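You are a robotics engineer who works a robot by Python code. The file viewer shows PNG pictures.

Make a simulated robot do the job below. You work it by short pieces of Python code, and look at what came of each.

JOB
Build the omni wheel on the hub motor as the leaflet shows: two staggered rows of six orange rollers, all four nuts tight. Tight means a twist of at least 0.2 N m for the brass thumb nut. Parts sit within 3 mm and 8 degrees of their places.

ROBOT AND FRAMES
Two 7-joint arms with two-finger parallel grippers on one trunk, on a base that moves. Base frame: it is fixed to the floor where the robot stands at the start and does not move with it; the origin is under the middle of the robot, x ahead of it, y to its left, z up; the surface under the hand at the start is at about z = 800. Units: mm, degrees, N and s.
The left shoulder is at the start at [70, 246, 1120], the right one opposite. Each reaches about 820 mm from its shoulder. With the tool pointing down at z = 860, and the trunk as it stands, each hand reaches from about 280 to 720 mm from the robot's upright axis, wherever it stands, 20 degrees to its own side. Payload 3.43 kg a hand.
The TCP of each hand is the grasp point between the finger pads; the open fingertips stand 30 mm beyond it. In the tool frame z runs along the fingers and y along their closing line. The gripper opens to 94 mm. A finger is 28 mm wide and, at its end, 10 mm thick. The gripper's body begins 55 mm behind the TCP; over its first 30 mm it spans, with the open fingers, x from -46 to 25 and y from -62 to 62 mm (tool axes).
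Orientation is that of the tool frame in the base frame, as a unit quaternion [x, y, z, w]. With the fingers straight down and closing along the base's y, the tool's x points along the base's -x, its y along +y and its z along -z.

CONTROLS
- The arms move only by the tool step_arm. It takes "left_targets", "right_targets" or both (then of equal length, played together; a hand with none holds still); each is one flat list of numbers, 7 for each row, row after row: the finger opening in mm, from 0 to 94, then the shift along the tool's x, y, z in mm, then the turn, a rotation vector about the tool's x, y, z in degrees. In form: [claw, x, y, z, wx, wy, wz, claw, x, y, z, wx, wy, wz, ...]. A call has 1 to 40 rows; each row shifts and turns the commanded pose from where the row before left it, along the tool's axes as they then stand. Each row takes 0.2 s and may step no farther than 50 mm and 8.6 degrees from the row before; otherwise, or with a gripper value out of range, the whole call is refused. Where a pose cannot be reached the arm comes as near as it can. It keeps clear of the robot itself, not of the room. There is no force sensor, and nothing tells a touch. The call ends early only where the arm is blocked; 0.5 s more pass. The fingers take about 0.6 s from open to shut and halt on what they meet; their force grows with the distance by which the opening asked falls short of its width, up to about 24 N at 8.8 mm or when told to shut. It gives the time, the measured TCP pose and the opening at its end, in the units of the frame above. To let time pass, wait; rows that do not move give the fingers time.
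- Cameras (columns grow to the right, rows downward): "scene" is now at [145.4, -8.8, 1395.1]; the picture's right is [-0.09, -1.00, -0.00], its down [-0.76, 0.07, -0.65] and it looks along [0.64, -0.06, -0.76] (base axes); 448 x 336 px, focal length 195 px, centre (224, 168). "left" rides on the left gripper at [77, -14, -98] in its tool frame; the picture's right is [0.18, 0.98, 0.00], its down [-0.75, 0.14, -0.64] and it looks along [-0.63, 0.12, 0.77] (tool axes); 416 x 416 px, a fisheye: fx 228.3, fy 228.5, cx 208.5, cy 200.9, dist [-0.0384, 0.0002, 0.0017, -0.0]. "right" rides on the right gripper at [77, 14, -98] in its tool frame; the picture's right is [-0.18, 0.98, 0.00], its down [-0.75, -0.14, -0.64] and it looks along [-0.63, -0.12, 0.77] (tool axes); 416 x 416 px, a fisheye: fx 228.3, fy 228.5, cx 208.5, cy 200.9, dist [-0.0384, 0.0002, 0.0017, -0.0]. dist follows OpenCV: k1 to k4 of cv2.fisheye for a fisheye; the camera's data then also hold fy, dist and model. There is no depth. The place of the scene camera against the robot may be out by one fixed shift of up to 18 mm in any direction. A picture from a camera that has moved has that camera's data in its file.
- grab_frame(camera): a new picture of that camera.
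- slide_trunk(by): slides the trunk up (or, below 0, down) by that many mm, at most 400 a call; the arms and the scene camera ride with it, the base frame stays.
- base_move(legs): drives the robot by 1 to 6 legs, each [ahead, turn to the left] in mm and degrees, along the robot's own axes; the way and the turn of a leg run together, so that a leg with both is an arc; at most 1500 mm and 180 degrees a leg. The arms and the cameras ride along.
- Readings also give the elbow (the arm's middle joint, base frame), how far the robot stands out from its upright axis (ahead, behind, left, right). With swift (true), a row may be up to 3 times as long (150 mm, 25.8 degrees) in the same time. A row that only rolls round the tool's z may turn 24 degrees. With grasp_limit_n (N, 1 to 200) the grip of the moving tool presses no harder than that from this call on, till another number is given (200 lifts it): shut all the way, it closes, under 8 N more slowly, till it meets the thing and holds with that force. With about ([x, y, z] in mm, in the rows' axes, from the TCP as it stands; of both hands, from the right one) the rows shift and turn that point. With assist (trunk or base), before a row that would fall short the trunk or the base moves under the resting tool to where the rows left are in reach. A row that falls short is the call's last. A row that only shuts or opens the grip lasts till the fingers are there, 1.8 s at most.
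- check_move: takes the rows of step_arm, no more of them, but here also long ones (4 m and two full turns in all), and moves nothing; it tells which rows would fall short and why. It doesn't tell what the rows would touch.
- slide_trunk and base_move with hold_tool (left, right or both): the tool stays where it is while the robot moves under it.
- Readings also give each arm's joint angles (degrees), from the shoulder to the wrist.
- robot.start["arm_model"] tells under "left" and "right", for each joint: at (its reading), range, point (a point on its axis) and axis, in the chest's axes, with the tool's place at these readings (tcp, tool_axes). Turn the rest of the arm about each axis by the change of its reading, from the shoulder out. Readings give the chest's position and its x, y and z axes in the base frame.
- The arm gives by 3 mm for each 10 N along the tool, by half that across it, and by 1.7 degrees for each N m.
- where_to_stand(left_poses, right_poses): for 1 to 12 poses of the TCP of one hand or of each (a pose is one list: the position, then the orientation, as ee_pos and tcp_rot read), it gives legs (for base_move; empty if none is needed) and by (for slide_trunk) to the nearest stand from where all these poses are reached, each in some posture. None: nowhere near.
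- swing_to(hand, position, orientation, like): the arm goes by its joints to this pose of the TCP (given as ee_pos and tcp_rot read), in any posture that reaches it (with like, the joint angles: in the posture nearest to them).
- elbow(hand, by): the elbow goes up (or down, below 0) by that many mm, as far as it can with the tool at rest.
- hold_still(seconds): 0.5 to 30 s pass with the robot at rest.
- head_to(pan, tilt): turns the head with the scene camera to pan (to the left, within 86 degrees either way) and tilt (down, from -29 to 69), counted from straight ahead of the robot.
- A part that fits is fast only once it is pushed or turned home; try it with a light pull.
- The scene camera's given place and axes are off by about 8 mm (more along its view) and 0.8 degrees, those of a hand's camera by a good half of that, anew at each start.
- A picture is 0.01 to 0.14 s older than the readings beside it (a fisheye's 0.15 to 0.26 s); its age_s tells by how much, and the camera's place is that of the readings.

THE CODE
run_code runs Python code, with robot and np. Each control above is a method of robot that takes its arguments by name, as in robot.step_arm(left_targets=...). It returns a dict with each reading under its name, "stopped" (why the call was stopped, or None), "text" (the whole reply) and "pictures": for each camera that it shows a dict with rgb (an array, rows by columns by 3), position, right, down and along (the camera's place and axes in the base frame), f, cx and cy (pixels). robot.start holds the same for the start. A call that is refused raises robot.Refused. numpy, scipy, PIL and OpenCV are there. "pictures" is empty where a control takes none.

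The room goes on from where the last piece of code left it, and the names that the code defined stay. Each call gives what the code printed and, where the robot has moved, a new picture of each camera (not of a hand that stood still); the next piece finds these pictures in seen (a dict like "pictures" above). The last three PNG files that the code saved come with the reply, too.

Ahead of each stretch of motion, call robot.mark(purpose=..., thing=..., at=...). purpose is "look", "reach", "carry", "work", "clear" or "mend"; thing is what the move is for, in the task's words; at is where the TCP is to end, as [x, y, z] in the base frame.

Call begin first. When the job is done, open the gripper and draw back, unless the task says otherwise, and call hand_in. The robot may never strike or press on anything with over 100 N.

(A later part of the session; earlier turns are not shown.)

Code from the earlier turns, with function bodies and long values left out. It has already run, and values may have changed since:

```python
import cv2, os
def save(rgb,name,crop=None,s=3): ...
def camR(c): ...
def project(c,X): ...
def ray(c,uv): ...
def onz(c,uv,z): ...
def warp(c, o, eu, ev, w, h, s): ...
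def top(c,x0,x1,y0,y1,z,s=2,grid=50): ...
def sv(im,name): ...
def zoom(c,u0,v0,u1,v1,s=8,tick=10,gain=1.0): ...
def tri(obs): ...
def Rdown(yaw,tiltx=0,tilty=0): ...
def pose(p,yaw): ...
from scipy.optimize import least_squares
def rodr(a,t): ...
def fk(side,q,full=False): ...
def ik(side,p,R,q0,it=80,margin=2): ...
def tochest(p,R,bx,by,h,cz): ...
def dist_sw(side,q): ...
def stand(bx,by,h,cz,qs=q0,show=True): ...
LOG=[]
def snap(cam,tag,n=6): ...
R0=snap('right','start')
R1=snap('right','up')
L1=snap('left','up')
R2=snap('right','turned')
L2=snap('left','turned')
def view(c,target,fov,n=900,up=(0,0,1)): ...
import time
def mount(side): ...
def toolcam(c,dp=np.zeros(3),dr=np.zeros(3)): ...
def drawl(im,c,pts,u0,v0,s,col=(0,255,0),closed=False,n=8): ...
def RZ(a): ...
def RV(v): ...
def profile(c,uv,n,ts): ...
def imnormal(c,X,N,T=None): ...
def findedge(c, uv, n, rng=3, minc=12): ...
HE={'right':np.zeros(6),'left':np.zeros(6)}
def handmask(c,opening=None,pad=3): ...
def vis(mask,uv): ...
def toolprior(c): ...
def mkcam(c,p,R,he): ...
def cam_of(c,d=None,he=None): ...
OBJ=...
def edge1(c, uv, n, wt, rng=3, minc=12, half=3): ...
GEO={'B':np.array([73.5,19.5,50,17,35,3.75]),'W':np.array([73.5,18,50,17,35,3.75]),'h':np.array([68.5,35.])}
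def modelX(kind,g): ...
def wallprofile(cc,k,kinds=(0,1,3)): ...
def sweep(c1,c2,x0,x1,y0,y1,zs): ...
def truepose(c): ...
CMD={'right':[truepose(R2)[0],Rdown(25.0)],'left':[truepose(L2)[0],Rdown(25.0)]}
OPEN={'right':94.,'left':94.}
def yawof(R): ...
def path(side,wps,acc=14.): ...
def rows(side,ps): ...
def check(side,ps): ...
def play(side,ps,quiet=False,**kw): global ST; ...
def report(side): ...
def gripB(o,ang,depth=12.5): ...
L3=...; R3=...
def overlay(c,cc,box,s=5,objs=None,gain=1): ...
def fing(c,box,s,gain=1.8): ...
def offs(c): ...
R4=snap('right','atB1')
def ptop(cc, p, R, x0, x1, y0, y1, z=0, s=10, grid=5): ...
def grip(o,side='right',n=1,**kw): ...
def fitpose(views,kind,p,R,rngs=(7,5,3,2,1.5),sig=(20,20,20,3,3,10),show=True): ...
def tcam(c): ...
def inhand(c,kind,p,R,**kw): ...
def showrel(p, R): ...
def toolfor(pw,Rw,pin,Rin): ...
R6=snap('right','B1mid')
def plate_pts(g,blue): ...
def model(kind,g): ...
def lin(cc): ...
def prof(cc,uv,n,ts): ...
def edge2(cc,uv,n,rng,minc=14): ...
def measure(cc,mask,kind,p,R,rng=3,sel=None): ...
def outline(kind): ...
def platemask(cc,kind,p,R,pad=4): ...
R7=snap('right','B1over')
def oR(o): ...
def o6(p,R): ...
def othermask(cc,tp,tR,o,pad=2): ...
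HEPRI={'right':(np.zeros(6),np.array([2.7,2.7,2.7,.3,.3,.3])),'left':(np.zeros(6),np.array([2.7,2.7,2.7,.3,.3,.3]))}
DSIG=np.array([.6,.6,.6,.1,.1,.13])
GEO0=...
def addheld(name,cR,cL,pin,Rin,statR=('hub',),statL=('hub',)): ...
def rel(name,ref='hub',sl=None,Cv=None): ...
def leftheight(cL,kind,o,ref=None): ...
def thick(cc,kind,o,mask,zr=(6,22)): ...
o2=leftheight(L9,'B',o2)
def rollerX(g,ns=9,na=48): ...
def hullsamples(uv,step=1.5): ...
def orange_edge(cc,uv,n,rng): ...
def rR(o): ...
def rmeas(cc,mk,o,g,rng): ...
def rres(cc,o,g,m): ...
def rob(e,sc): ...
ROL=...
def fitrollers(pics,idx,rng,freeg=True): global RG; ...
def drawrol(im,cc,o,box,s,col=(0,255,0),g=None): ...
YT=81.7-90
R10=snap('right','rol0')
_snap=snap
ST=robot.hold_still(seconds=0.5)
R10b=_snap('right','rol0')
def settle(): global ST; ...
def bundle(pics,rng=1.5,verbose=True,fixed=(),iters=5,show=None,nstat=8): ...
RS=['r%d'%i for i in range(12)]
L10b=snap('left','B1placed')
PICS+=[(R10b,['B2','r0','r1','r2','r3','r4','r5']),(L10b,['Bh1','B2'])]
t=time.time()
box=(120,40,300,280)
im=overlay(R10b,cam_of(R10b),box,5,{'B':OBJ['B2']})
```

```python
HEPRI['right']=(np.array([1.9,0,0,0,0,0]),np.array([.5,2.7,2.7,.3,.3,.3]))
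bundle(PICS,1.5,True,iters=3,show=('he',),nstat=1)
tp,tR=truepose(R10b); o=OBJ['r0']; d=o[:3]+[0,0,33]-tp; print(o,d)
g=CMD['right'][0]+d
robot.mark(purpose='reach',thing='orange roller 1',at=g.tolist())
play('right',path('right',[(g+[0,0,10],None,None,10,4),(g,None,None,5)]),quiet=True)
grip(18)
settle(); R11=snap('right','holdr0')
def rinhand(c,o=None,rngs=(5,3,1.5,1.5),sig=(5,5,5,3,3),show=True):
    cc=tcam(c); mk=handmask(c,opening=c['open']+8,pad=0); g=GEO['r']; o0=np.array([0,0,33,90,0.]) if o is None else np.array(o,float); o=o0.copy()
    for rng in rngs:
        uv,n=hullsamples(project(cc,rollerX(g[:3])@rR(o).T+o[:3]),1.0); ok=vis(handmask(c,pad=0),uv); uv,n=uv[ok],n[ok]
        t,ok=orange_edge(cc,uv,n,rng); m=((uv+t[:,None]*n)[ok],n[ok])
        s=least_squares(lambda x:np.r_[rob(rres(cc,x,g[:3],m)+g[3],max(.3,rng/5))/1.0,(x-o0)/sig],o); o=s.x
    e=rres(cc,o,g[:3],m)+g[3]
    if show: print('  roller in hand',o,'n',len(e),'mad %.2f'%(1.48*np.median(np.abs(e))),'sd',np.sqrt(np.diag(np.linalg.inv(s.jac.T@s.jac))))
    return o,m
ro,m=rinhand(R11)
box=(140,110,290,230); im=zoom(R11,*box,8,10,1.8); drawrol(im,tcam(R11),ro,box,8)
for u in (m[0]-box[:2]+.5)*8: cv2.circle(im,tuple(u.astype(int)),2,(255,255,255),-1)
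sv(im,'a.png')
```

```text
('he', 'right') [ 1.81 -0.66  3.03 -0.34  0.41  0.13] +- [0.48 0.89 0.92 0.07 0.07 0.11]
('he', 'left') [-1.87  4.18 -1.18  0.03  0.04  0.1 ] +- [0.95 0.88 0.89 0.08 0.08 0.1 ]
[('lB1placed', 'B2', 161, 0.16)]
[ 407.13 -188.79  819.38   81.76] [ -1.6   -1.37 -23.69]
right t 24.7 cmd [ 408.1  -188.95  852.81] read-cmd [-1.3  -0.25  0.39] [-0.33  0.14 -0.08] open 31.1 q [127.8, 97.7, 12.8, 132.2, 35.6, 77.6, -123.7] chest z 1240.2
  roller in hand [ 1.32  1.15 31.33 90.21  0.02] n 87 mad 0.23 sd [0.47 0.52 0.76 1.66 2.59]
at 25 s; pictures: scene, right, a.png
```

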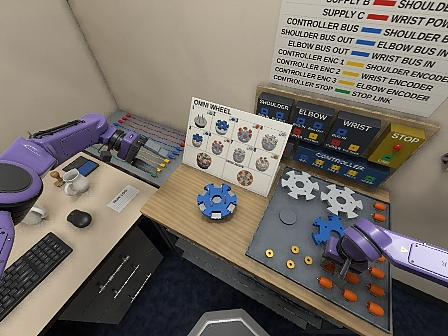

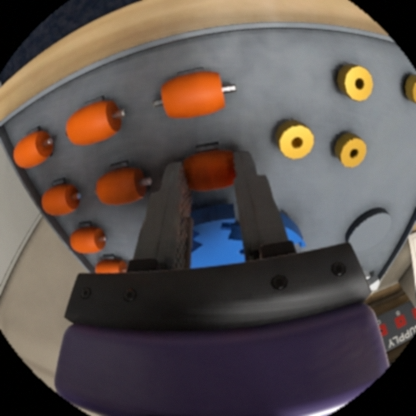

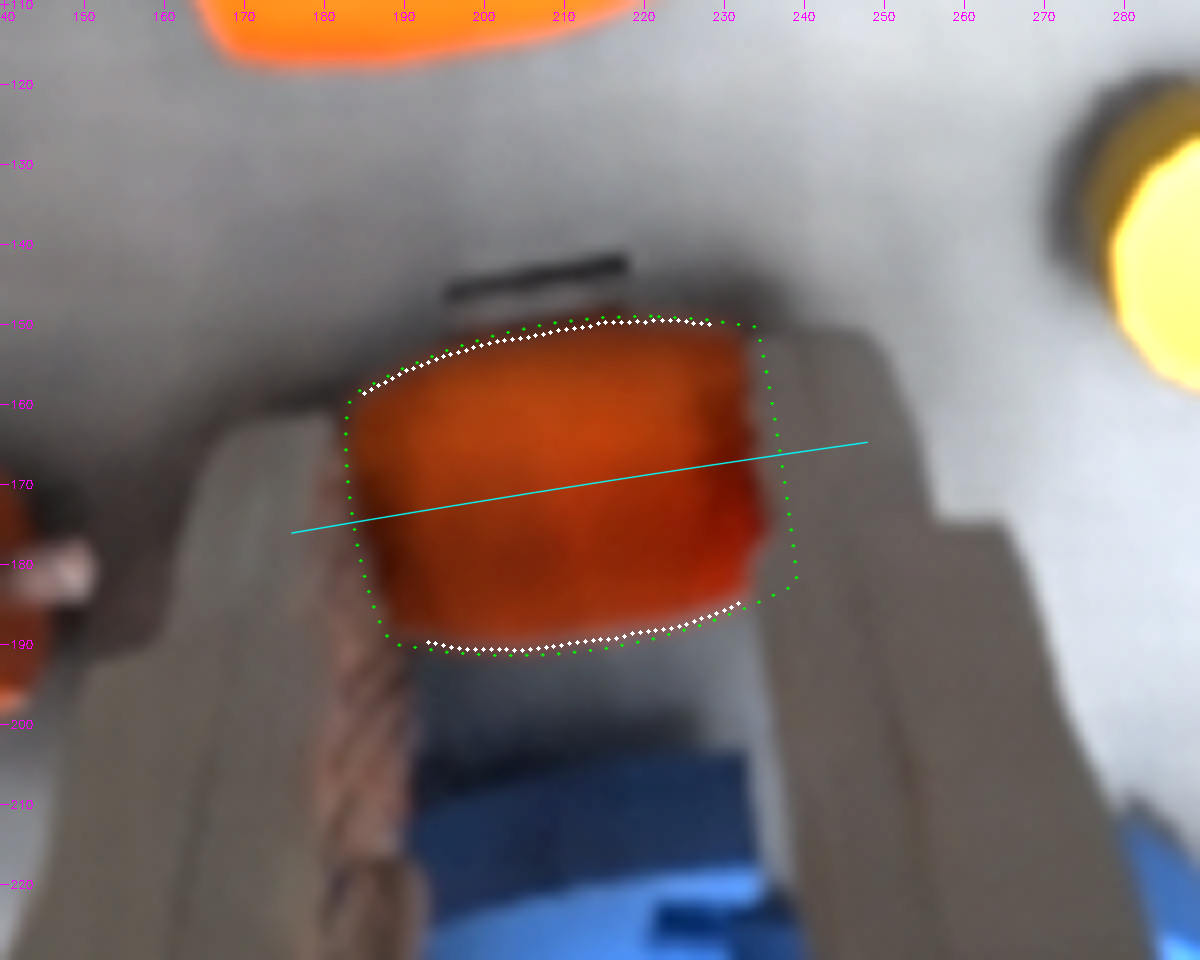

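```python
def slot(plate,th):
    o=OBJ[plate]; th=th+((o[3]-th+30)%60-30); return o[:3]+RZ(th)[:,0]*64-[0,0,4],th
def Rseq(y0,y1,fs): return [Rdown(y0+(y1-y0)*f) for f in fs]
YAW=YT
def carry_path(p0,y0,tgt,y1,zt,op=None,lift=22,vend=16):
    a,b,c=Rseq(y0,y1,(0.35,0.97,1)); m=p0+(tgt-p0)*0.35; m[2]=zt-12
    return path('right',[(p0+[0,0,lift],None,None,14,12),(m,a,op,48,70),(np.r_[tgt[:2],zt],b,None,48,18),(tgt+[0,0,10],c,None,30),(tgt,None,None,vend)])
s,th=slot('Bh1',19); psi=th; OFF=np.array([0,0,0.5]); hov=s+[0,0,33+23]-OFF; print(s,th,hov)
ps=carry_path(CMD['right'][0],YAW,hov,psi,975); print(check('right',ps)); print([np.round(q[0]).tolist() for q in ps])
robot.mark(purpose='carry',thing='orange roller 1',at=hov.tolist())
play('right',ps,quiet=True); YAW=psi; settle(); report('right')
R12=snap('right','r0hov'); L12=snap('left','r0hov')
ro,m=rinhand(R12,[0.3,0.2,33,90,0],sig=(5,.5,.7,3,3))
cam_of(R12); tp,tR=truepose(R12); o=OBJ['Bh1']
box=(60,0,380,280); im=overlay(R12,cam_of(R12),box,4,{'B':o}); drawrol(im,tcam(R12),ro,box,4); sv(im,'a.png')
row=np.r_[tp+tR@ro[:3],psi+90]
box=(140,60,270,160); im=overlay(L12,cam_of(L12),box,9,{'B':o}); drawrol(im,cam_of(L12),row,box,9); sv(im,'b.png')
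```

```text
[553.33 242.64 854.42] 19.10809835718844 [553.33 242.64 909.92]
(16, 'every row is in reach')
[[408.0, -189.0, 862.0], [409.0, -185.0, 875.0], [415.0, -168.0, 887.0], [425.0, -138.0, 905.0], [438.0, -99.0, 927.0], [452.0, -59.0, 947.0], [466.0, -16.0, 960.0], [481.0, 28.0, 966.0], [496.0, 73.0, 968.0], [511.0, 118.0, 970.0], [526.0, 162.0, 972.0], [541.0, 206.0, 973.0], [552.0, 239.0, 970.0], [553.0, 243.0, 941.0], [553.0, 243.0, 919.0], [553.0, 243.0, 910.0]]
right t 29.6 cmd [553.33 242.64 909.92] read-cmd [-0.33  0.06  0.68] [-0.13  0.09  0.  ] open 31.1 q [89.6, -3.1, 57.1, 45.0, 91.6, 79.5, -153.5] chest z 1236.8
  roller in hand [-0.07  0.   32.67 89.89 -0.66] n 66 mad 0.39 sd [0.36 0.47 0.65 1.73 2.71]
at 30 s; pictures: scene, right, a.png, b.png
```

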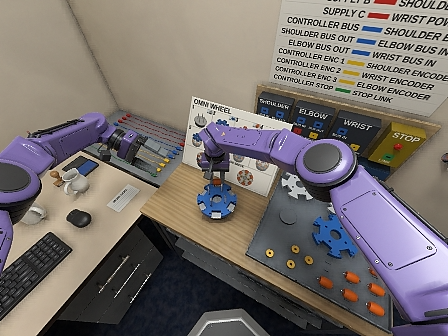

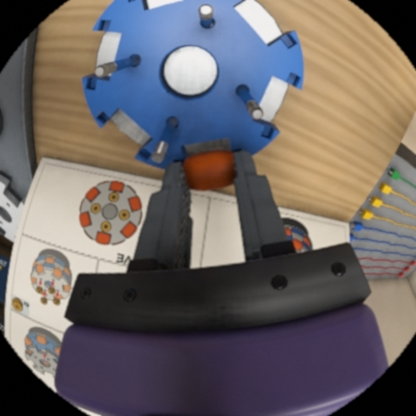

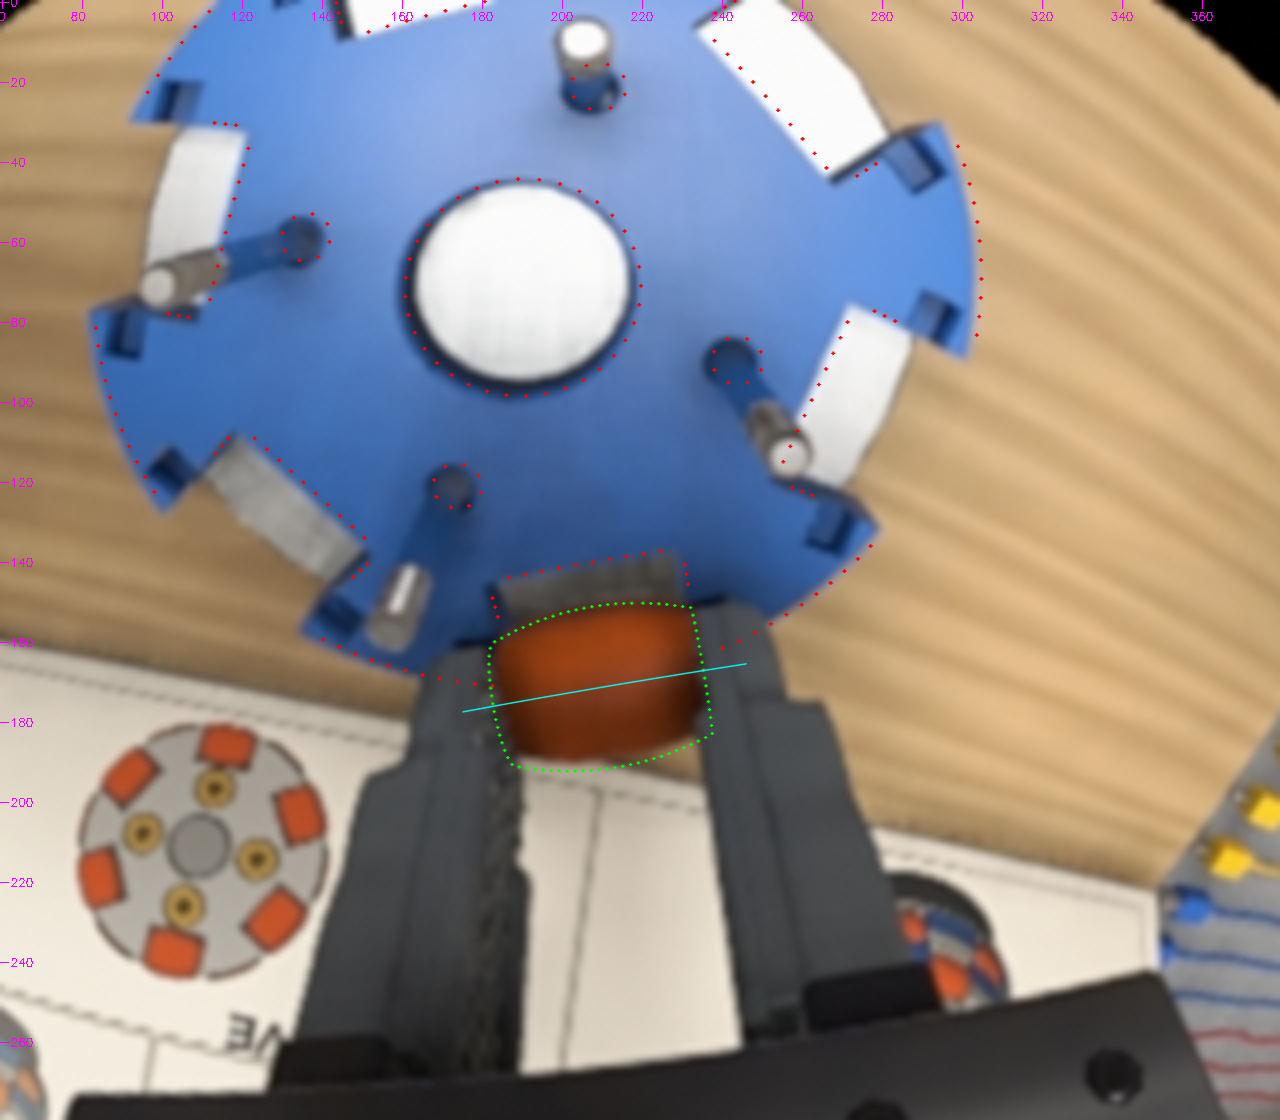

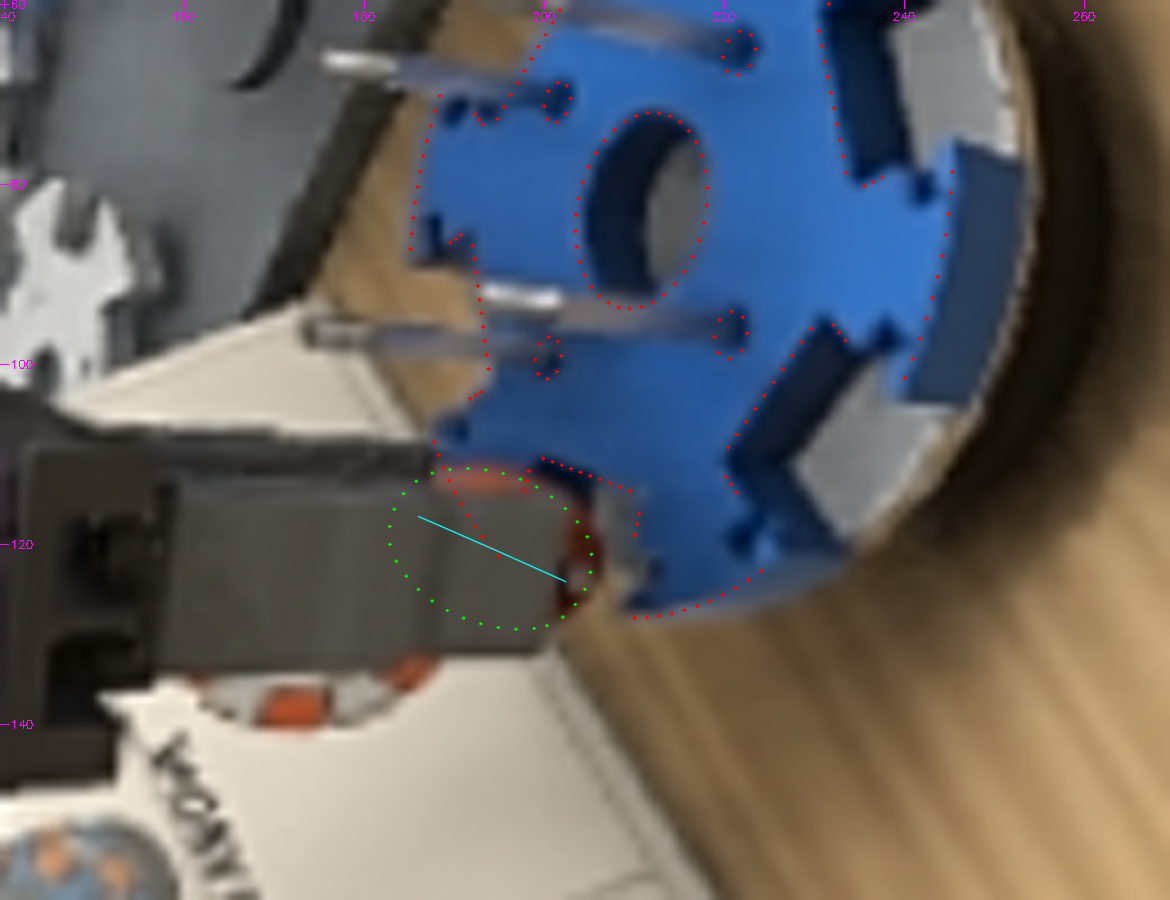

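```python
def studmask(cc,z0,pad=2,ref='hub'):
    m=np.zeros((416,416),np.uint8); h=OBJ[ref]; A=np.linspace(0,2*np.pi,12)
    for j in range(4):
        c0=h[:3]+RZ(h[3]+90*j)[:,0]*36
        pts=np.array([[c0[0]+3.2*np.cos(a),c0[1]+3.2*np.sin(a),z] for a in A for z in (z0,h[2]+68.5)])
        cv2.fillConvexPoly(m,cv2.convexHull(np.round(project(cc,pts)).astype(np.int32)),1)
    return cv2.dilate(m,np.ones((2*pad+1,2*pad+1),np.uint8))
def rolmask(cc,rs,pad=3):
    m=np.zeros((416,416),np.uint8)
    for o in rs:
        X=np.vstack([rollerX(GEO['r'][:3],5,16),[[24.5,0,0],[-24.5,0,0]]])@rR(o).T+o[:3]
        cv2.fillConvexPoly(m,cv2.convexHull(np.round(project(cc,X)).astype(np.int32)),1)
    return cv2.dilate(m,np.ones((2*pad+1,2*pad+1),np.uint8))
PLACED=[]
def locate(c,plate,held=None):
    """the tool's pose against the plate on the hub"""
    cc=cam_of(c); o=OBJ[plate]
    c['xmask']=studmask(cc,o[2])|rolmask(cc,PLACED)
    if held is not None: c['xmask']|=rolmask(tcam(c),[held])
    keep=c.get('dsig'); c['dsig']=DSIG*[4,4,4,1,1,2]
    for rng in (4,2,1.5): sl,Cv=bundle([(c,[plate])],rng,rng==1.5,fixed=('he','o','g'),iters=3)
    c['dsig']=DSIG if keep is None else keep
    return truepose(c)
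def slotcorr(c,plate,th,ro):
    tp,tR=locate(c,plate,ro); s,th=slot(plate,th); rw=tp+tR@ro[:3]; d=s-rw
    dy=(th-yawof(tR)+90)%180-90
    print('  to go',d,'radial/tangential',(RZ(th).T@d)[:2],'dyaw %.2f'%dy,'tilt',np.degrees(tR[:2,2]),'true-cmd',tp-c['cmd'][0]); return d,dy
d,dy=slotcorr(R12,'Bh1',19,ro)
```

```text
right r0hov [-0.81  0.87 -0.34 -0.   -0.01 -0.13] +- [0.14 0.17 0.17 0.09 0.09 0.1 ]
[('rr0hov', 'Bh1', 129, 0.16)]
  to go [  0.55  -1.42 -21.93] radial/tangential [ 0.06 -1.53] dyaw 0.19 tilt [-0.1  -0.12] true-cmd [-0.56  1.47 -0.9 ]
at 30 s; pictures: none, as the robot has not moved
```

```python
def lower(d,dy,short=1.3):
    global YAW
    p=CMD['right'][0]; YAW+=dy; q=p+d+[0,0,short]
    play('right',path('right',[(p+[d[0],d[1],-5],Rdown(YAW),None,6,2),(q,None,None,5)]),quiet=True); return q
q=lower(d,dy); settle(); report('right')
R13=snap('right','r0down'); L13=snap('left','r0down')
ro2,m=rinhand(R13,ro,sig=(5,.5,.7,3,3))
d2,_=slotcorr(R13,'Bh1',19,ro2)
box=(130,90,300,220); im=overlay(R13,cam_of(R13),box,7,{'B':OBJ['Bh1']},1.5); drawrol(im,tcam(R13),ro2,box,7); sv(im,'a.png')
sv(zoom(L13,170,70,270,150,12,10,1.5),'b.png')
```

```text
right t 31.4 cmd [553.89 241.22 889.29] read-cmd [0.31 0.38 1.61] [-0.25  0.07 -0.19] open 31.1 q [87.0, -3.8, 56.8, 42.7, 91.3, 78.1, -153.9] chest z 1236.8
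  roller in hand [-0.9  -0.1  32.83 90.04 -0.89] n 72 mad 0.81 sd [0.43 0.45 0.63 1.8  2.15]
right r0down [-0.48  0.08 -1.24 -0.01 -0.01 -0.13] +- [0.12 0.16 0.16 0.09 0.1  0.11]
[('rr0down', 'Bh1', 105, 0.18)]
  to go [-0.81  0.87 -2.14] radial/tangential [-0.48  1.08] dyaw 0.19 tilt [-0.06 -0.25] true-cmd [-0.6  0.5  0.1]
at 31 s; pictures: scene, right, a.png, b.png
```

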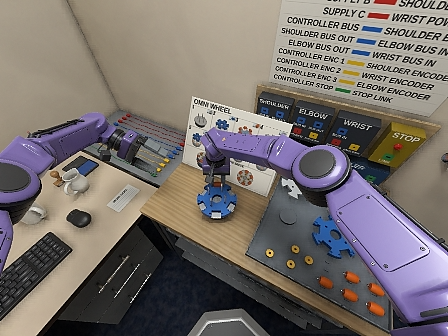

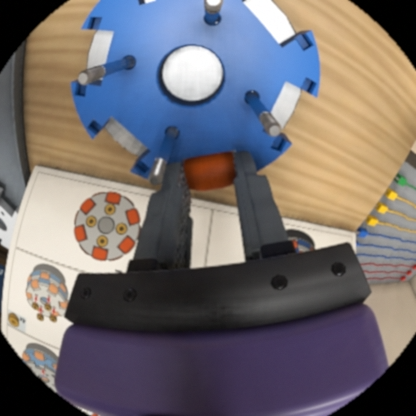

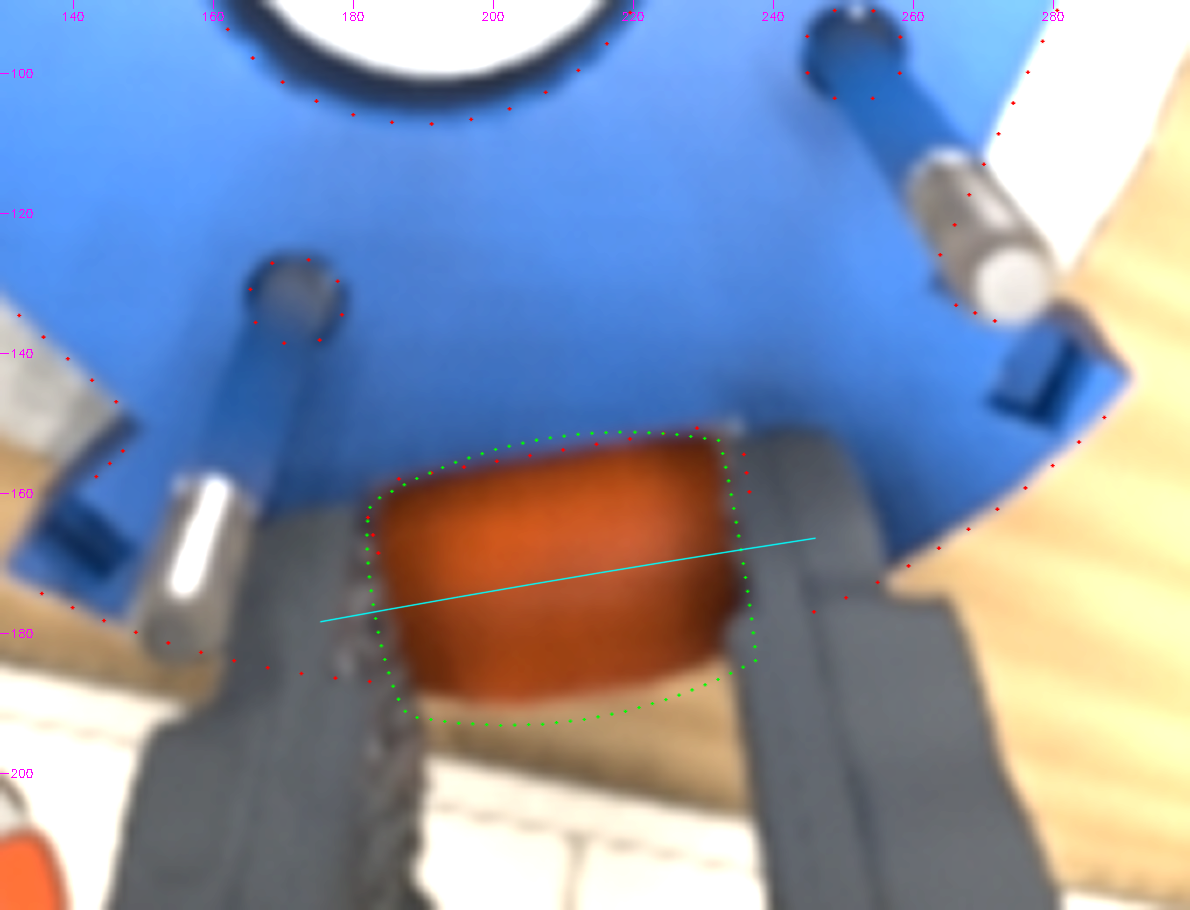

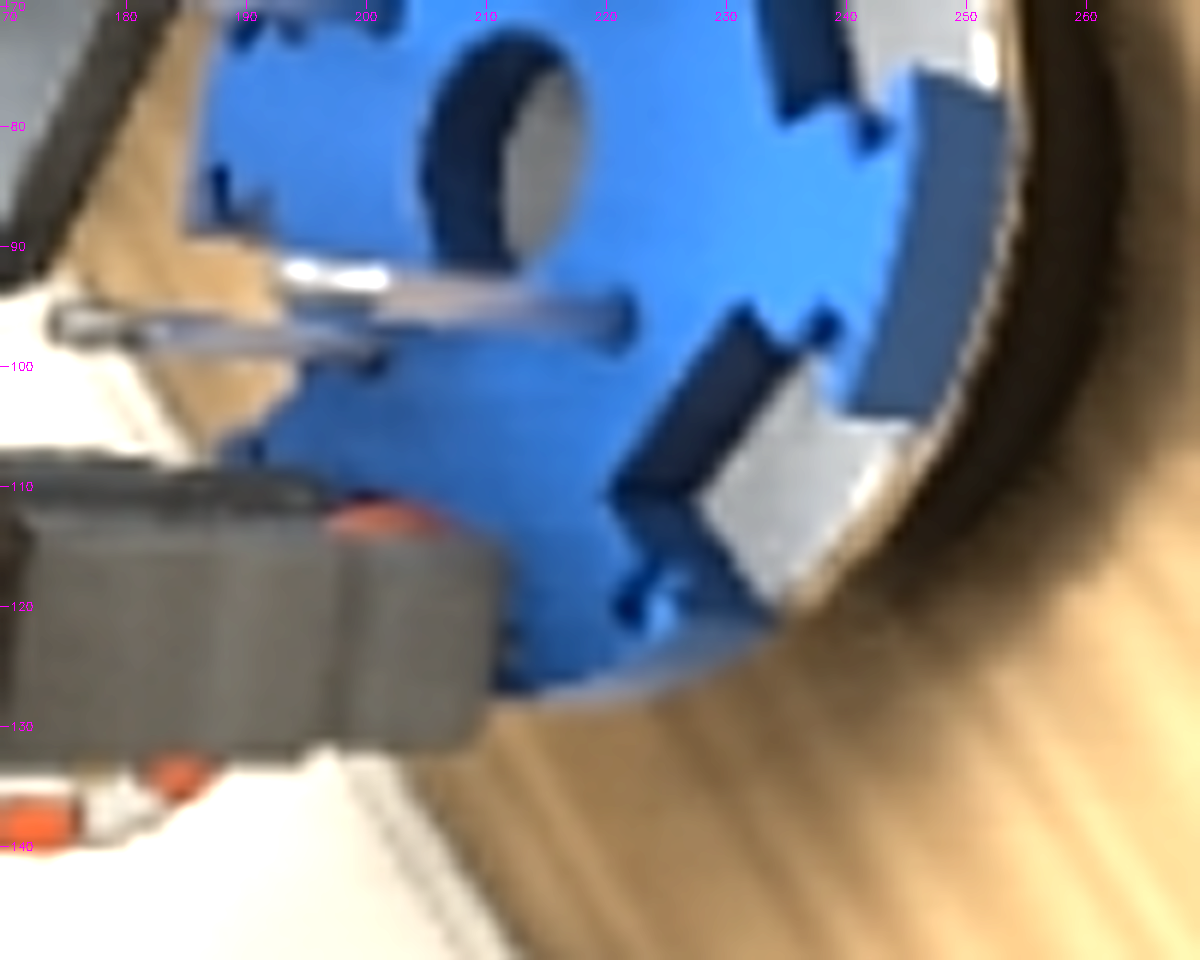

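```python
def to_tray(tgt,y1,zt,op,name,lift=14,purpose='reach',dry=False,first=None):
    global YAW
    p0=CMD['right'][0].copy(); a,b,c=Rseq(YAW,y1,(0.0,0.5,1)); m=tgt+(p0-tgt)*0.25; m[2]=max(zt-30,tgt[2]+30)
    wps=[(p0+[0,0,lift],None,None,12),(np.r_[p0[:2],zt],a,None,40,14),((p0+m)/2*[1,1,0]+[0,0,zt-8],b,op,48,60),(m,c,op,48,60),(tgt+[0,0,8],None,None,35,8),(tgt,None,None,10)]
    ps=path('right',wps); ck=check('right',ps)
    if dry or ck[1]!='every row is in reach': print(ck,[np.round(q[0]).tolist() for q in ps]); return False
    robot.mark(purpose=purpose,thing=name,at=np.round(tgt,1).tolist()); play('right',ps,quiet=True); YAW=y1; settle(); report('right'); return True
def release(o,name):
    robot.mark(purpose='clear',thing=name,at=np.round(CMD['right'][0],1).tolist()); grip(o,quiet=True)
def seated(plate,th):
    s,th=slot(plate,th); return np.r_[s,th+90]
PICS+=[(R12,['Bh1'])]
OPEN_=OPEN['right']; OPEN['right']=40
ok=to_tray(OBJ['r1'][:3]+[0,0,33+22],YT,965,43,'orange roller 2',dry=True); OPEN['right']=OPEN_
```

```text
(17, 'every row is in reach') [[554.0, 241.0, 898.0], [554.0, 241.0, 911.0], [554.0, 241.0, 936.0], [548.0, 230.0, 964.0], [529.0, 189.0, 962.0], [510.0, 147.0, 960.0], [490.0, 105.0, 958.0], [471.0, 64.0, 954.0], [451.0, 22.0, 949.0], [432.0, -19.0, 943.0], [413.0, -59.0, 935.0], [399.0, -89.0, 926.0], [386.0, -118.0, 914.0], [373.0, -145.0, 900.0], [362.0, -168.0, 889.0], [356.0, -180.0, 882.0], [356.0, -181.0, 874.0]]
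at 31 s; pictures: scene
```

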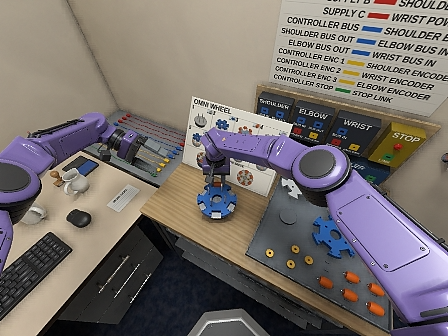

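```python
release(40,'orange roller 1')
PLACED.append(seated('Bh1',19))
ok=to_tray(OBJ['r1'][:3]+[0,0,33+22],YT,965,43,'orange roller 2')
LEFTR=list(RS); LEFTR.remove('r0')
def see_tray(k,extra=()):
    c=snap('right','over'+k); cc=cam_of(c); names=[]
    for q in LEFTR:
        v=cc['position']-OBJ[q][:3]
        if v[2]/np.linalg.norm(v)>0.6: names.append(q)
    names+=list(extra); c['dsig']=DSIG*[1.5,1.5,1.2,1,1,1]
    for rng in (4,2,1.5): bundle([(c,names)],rng,rng==1.5,fixed=('he','o','g'),iters=3)
    tp,tR=truepose(c); o=OBJ[k]
    ro,m=rinhand(c,np.r_[tR.T@(o[:3]-tp),(yawof(tR)-o[3])%180,0],rngs=(2,1.5),sig=(3,3,.4,2,1))
    d=tp+tR@ro[:3]+[0,0,33]-tp; print('  to go',d,'true-cmd',tp-c['cmd'][0]); PICS.append((c,names))
    return c,d,ro
if ok:
    c,d,ro=see_tray('r1',['B2']); L14=snap('left','r0placed')
    box=(130,20,290,200); im=zoom(c,*box,6,20,1.3); drawrol(im,tcam(c),ro,box,6); sv(im,'a.png')
    box=(170,30,270,140); im=zoom(L14,*box,10,20,1.3); [drawrol(im,cam_of(L14),o,box,10) for o in PLACED]; sv(im,'b.png')
```

```text
right t 36.8 cmd [ 355.69 -181.4   874.38] read-cmd [-0.99  0.3   0.22] [-0.24 -0.1  -0.19] open 42.9 q [153.4, 69.7, -21.7, 144.0, 41.8, 55.5, -93.1] chest z 1235.4
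right overr1 [ 0.54 -1.22 -0.01 -0.02 -0.01  0.04] +- [0.21 0.18 0.29 0.09 0.09 0.08]
[('roverr1', 'r1', 99, 0.26), ('roverr1', 'r3', 56, 0.28), ('roverr1', 'r4', 55, 0.15), ('roverr1', 'r5', 69, 0.23), ('roverr1', 'B2', 15, 0.39)]
  roller in hand [-0.49  1.3  54.85 89.31  0.1 ] n 148 mad 0.22 sd [0.21 0.16 0.35 0.8  0.86]
  to go [  0.68   0.95 -21.86] true-cmd [-0.77 -0.82  0.01]
at 37 s; pictures: scene, right, a.png, b.png
```

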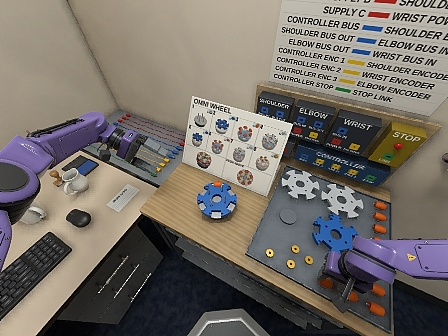

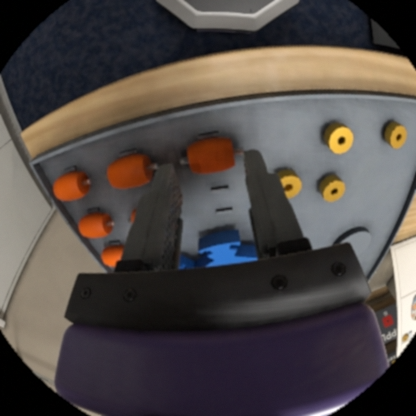

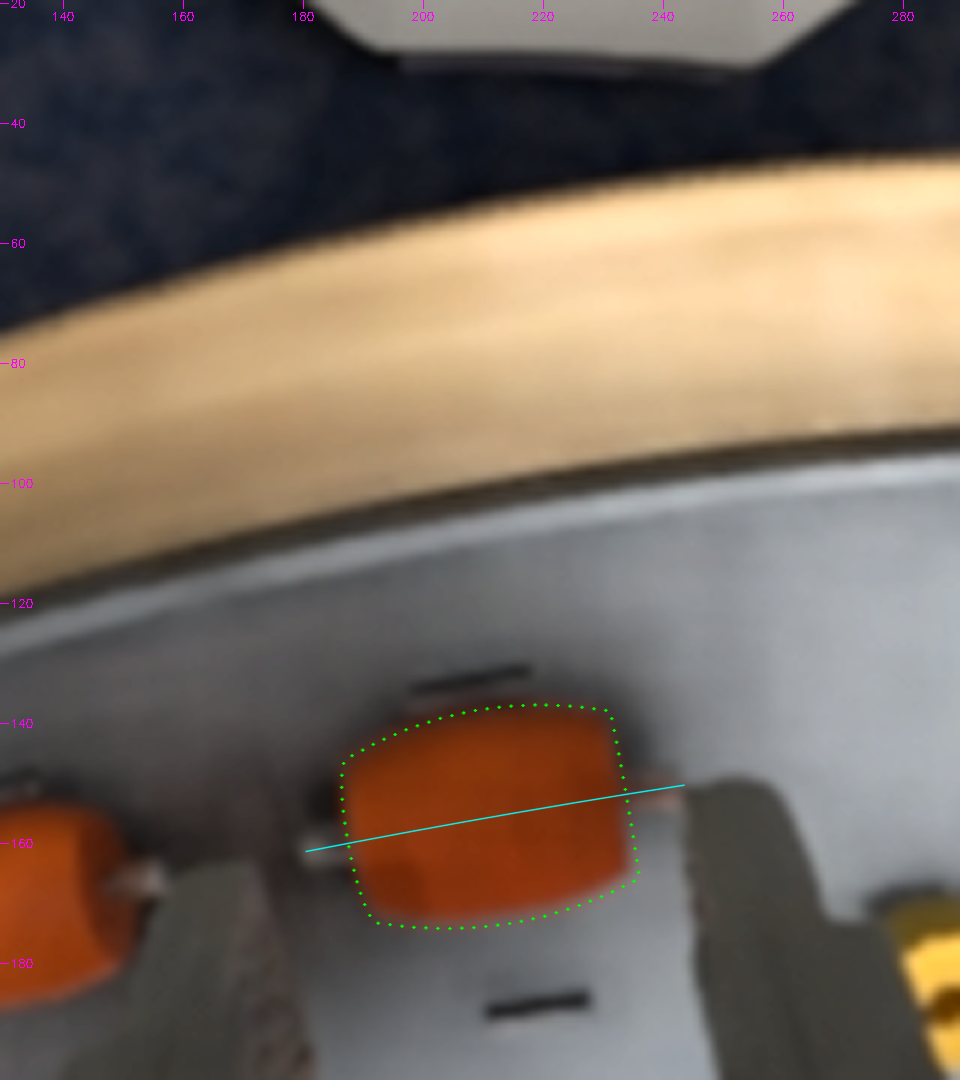

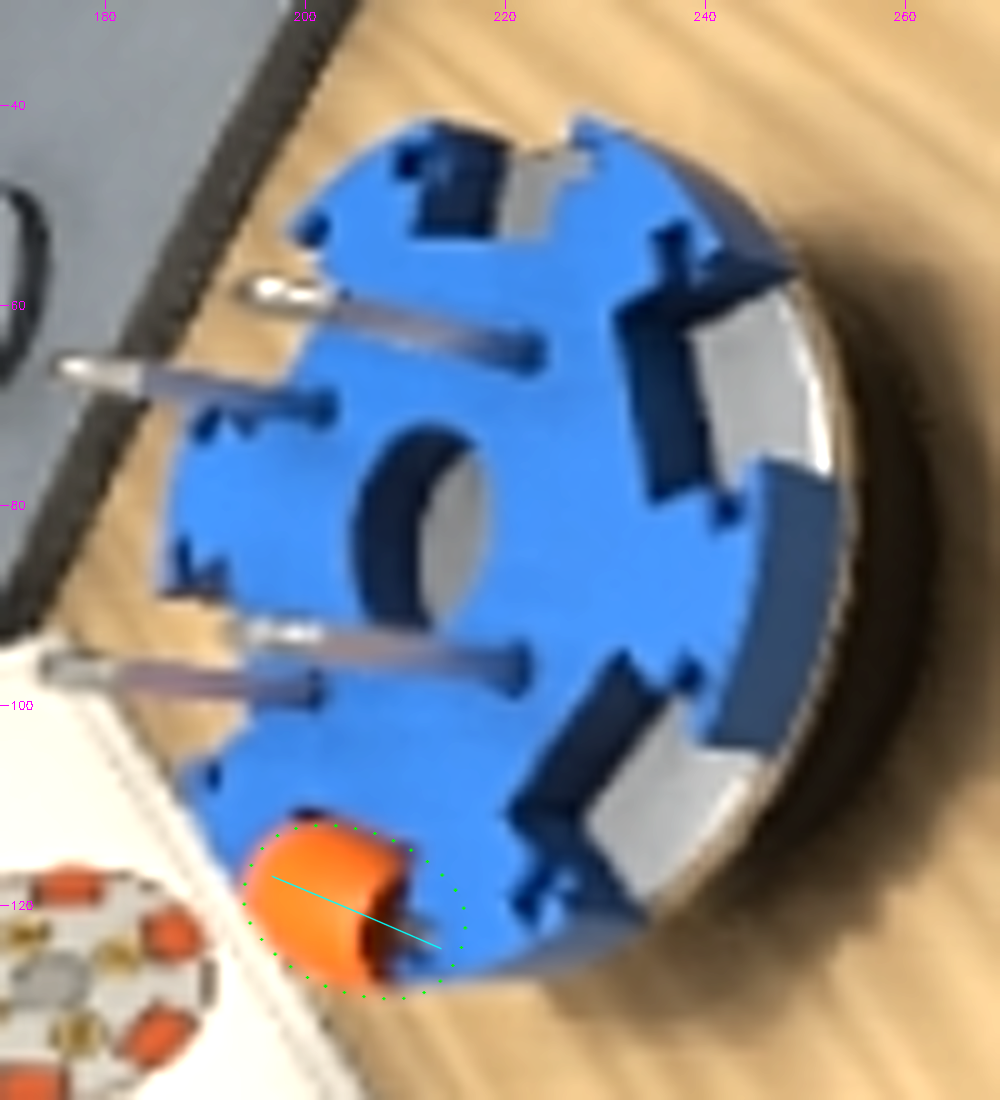

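```python
NR=1
def pick(k,d,name):
    g=CMD['right'][0]+d*[0.7,0.7,1]
    robot.mark(purpose='reach',thing=name,at=np.round(g,1).tolist())
    play('right',path('right',[(g+[0,0,10],None,None,10,4),(g,None,None,5)]),quiet=True)
    grip(18); LEFTR.remove(k)
    c=snap('right','hold'+k); ro,m=rinhand(c,[0.3,0,33,90,0],sig=(5,.5,.7,3,3))
    return ro
def carry(plate,th,psi,zt,name,up=17.5,dry=False):
    global YAW
    s,th=slot(plate,th); psi=psi+((th-psi+90)%180-90); hov=s+[0,0,33+up]-OFF
    ps=carry_path(CMD['right'][0],YAW,hov,psi,zt,vend=8); ck=check('right',ps)
    if dry or ck[1]!='every row is in reach': print(ck,[np.round(q[0]).tolist() for q in ps]); return False
    robot.mark(purpose='carry',thing=name,at=np.round(hov,1).tolist()); play('right',ps,quiet=True); YAW=psi; settle(); report('right'); return True
OFF=np.array([0,0,0.])
ro=pick('r1',d,'orange roller 2')
if 29.5<ST['right_opening']<33 and carry('Bh1',-161,19,965,'orange roller 2',up=20):
    c=snap('right','r1hov'); ro,m=rinhand(c,ro,sig=(5,.5,.7,3,3)); d,dy=slotcorr(c,'Bh1',-161,ro)
    settle(); settle(); report('right'); c=snap('right','r1hov'); d,dy=slotcorr(c,'Bh1',-161,ro)
    box=(60,60,380,280); im=overlay(c,cam_of(c),box,4,{'B':OBJ['Bh1']},1.2); drawrol(im,tcam(c),ro,box,4); sv(im,'a.png')
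```

```text
right t 38.5 cmd [ 356.16 -180.73  852.52] read-cmd [-0.56 -0.17 -0.22] [-0.24 -0.1  -0.19] open 31.2 q [145.7, 75.7, -16.2, 140.8, 37.1, 58.9, -95.2] chest z 1235.4
  roller in hand [ 0.68  0.15 32.13 90.75  0.73] n 88 mad 0.39 sd [0.38 0.41 0.58 1.66 2.54]
right t 42.6 cmd [432.38 200.74 907.42] read-cmd [-0.98  0.06  1.88] [ 0.02 -0.11 -0.22] open 31.2 q [99.9, 8.5, 55.7, 87.2, 84.4, 68.4, -120.8] chest z 1235.4
  roller in hand [ 1.58  0.31 31.18 90.41  0.9 ] n 87 mad 0.55 sd [0.39 0.42 0.6  1.72 2.56]
right r1hov [-0.45 -0.33 -0.65 -0.   -0.01 -0.  ] +- [0.39 0.4  0.51 0.1  0.1  0.26]
[('rr1hov', 'Bh1', 36, 0.21)]
  to go [  2.37   0.61 -22.47] radial/tangential [-2.44  0.2 ] dyaw 0.22 tilt [ 0.05 -0.01] true-cmd [-0.81 -0.39  0.66]
right t 43.6 cmd [432.38 200.74 907.42] read-cmd [-0.98  0.06  1.98] [ 0.02 -0.11 -0.22] open 31.2 q [99.9, 8.5, 55.7, 87.2, 84.4, 68.4, -120.8] chest z 1235.4
right r1hov [-0.28 -0.53 -0.51 -0.01 -0.01 -0.01] +- [0.42 0.41 0.52 0.1  0.1  0.26]
[('rr1hov', 'Bh1', 35, 0.27)]
  to go [  2.2    0.82 -22.72] radial/tangential [-2.34 -0.05] dyaw 0.23 tilt [ 0.06 -0.01] true-cmd [-0.63 -0.59  0.9 ]
at 44 s; pictures: scene, right, a.png
```

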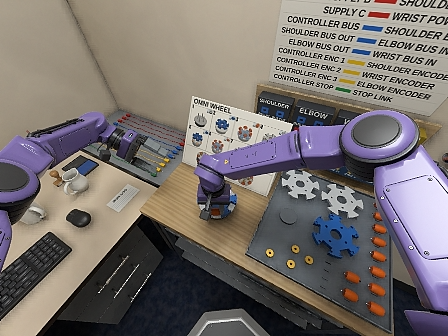

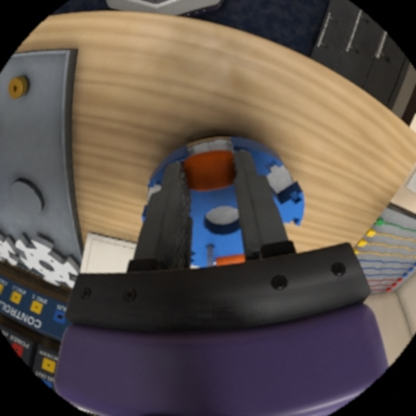

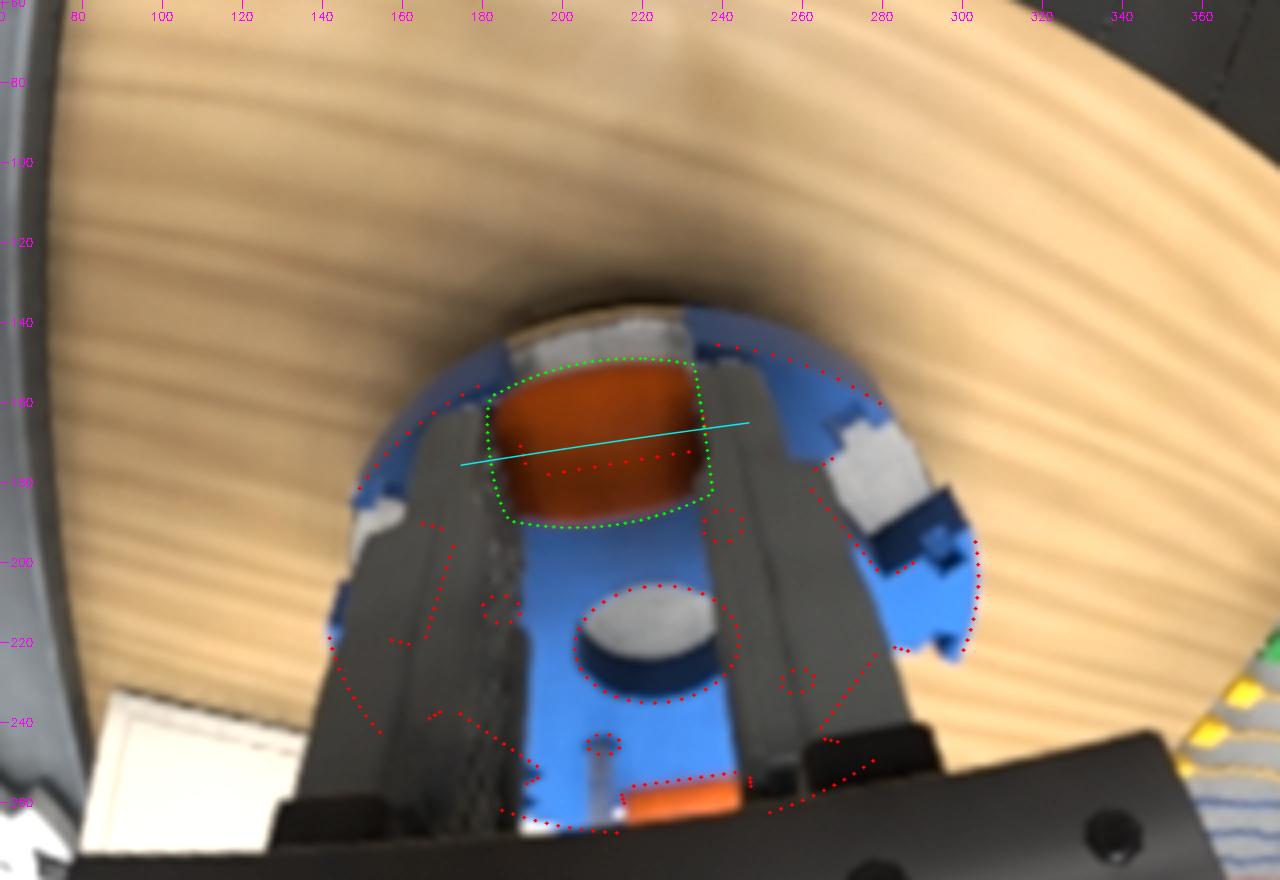

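```python
def rheld(c,show=True):
    cc=tcam(c); g=GEO['r']; x0=np.array([0,0,32.8,90,0.,g[3]]); x=x0.copy(); sig=np.array([5,.3,.3,2,2,1.]); mk=handmask(c,pad=0)
    for rng in (5,3,1.5,1.5):
        uv,n=hullsamples(project(cc,rollerX(g[:3])@rR(x[:5]).T+x[:3]),1.0); ok=vis(mk,uv); uv,n=uv[ok],n[ok]
        t,ok=orange_edge(cc,uv,n,rng); m=((uv+t[:,None]*n)[ok],n[ok])
        x=least_squares(lambda x:np.r_[rob(rres(cc,x[:5],g[:3],m)+x[5],max(.3,rng/5))/1.0,(x-x0)/sig],x).x
    e=rres(cc,x[:5],g[:3],m)+x[5]
    if show: print('  roller in hand',x,'n',len(e),'mad %.2f'%(1.48*np.median(np.abs(e))))
    return x[:5]
for cc_ in (R11,R12,LOG[-3],c): ro=rheld(cc_)
d,dy=slotcorr(c,'Bh1',-161,ro)
robot.mark(purpose='carry',thing='orange roller 2',at=np.round(CMD['right'][0]+d,1).tolist())
q=lower(d*[0.85,0.85,1],dy*0.5); settle(); report('right')
c=snap('right','r1down'); d2,_=slotcorr(c,'Bh1',-161,ro); rheld(c)
box=(130,90,310,240); im=overlay(c,cam_of(c),box,6,{'B':OBJ['Bh1']},1.5); drawrol(im,tcam(c),ro,box,6); sv(im,'a.png')
```

```text
roller in hand [ 0.4   0.17 32.81 89.83  0.41 -0.6 ] n 87 mad 0.25
  roller in hand [-0.58 -0.05 32.78 89.92 -0.22 -0.15] n 66 mad 0.30
  roller in hand [ 0.3   0.16 32.81 89.58  0.21 -0.34] n 86 mad 0.25
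  roller in hand [ 0.59  0.12 32.8  89.12 -0.14 -0.12] n 88 mad 0.24
right r1hov [-0.28 -0.53 -0.51 -0.01 -0.01 -0.01] +- [0.42 0.41 0.52 0.1  0.1  0.26]
[('rr1hov', 'Bh1', 35, 0.27)]
  to go [  1.2    0.67 -21.1 ] radial/tangential [-1.35 -0.24] dyaw 0.23 tilt [ 0.06 -0.01] true-cmd [-0.63 -0.59  0.9 ]
right t 45.2 cmd [433.4  201.31 887.62] read-cmd [-1.7  -0.71  1.88] [-0.21 -0.15 -0.34] open 31.2 q [97.5, 7.5, 54.9, 85.1, 83.7, 67.2, -120.6] chest z 1235.3
right r1down [ 0.46 -0.59  0.3  -0.   -0.01 -0.01] +- [0.42 0.38 0.44 0.1  0.1  0.26]
[('rr1down', 'Bh1', 34, 0.2)]
  to go [ 0.08  0.29 -2.76] radial/tangential [-0.18 -0.25] dyaw 0.26 tilt [ 0.14 -0.12] true-cmd [-0.58 -0.73  2.36]
  roller in hand [ 0.31  0.15 32.81 88.94 -0.18 -0.66] n 87 mad 0.26
at 45 s; pictures: scene, right, a.png
```

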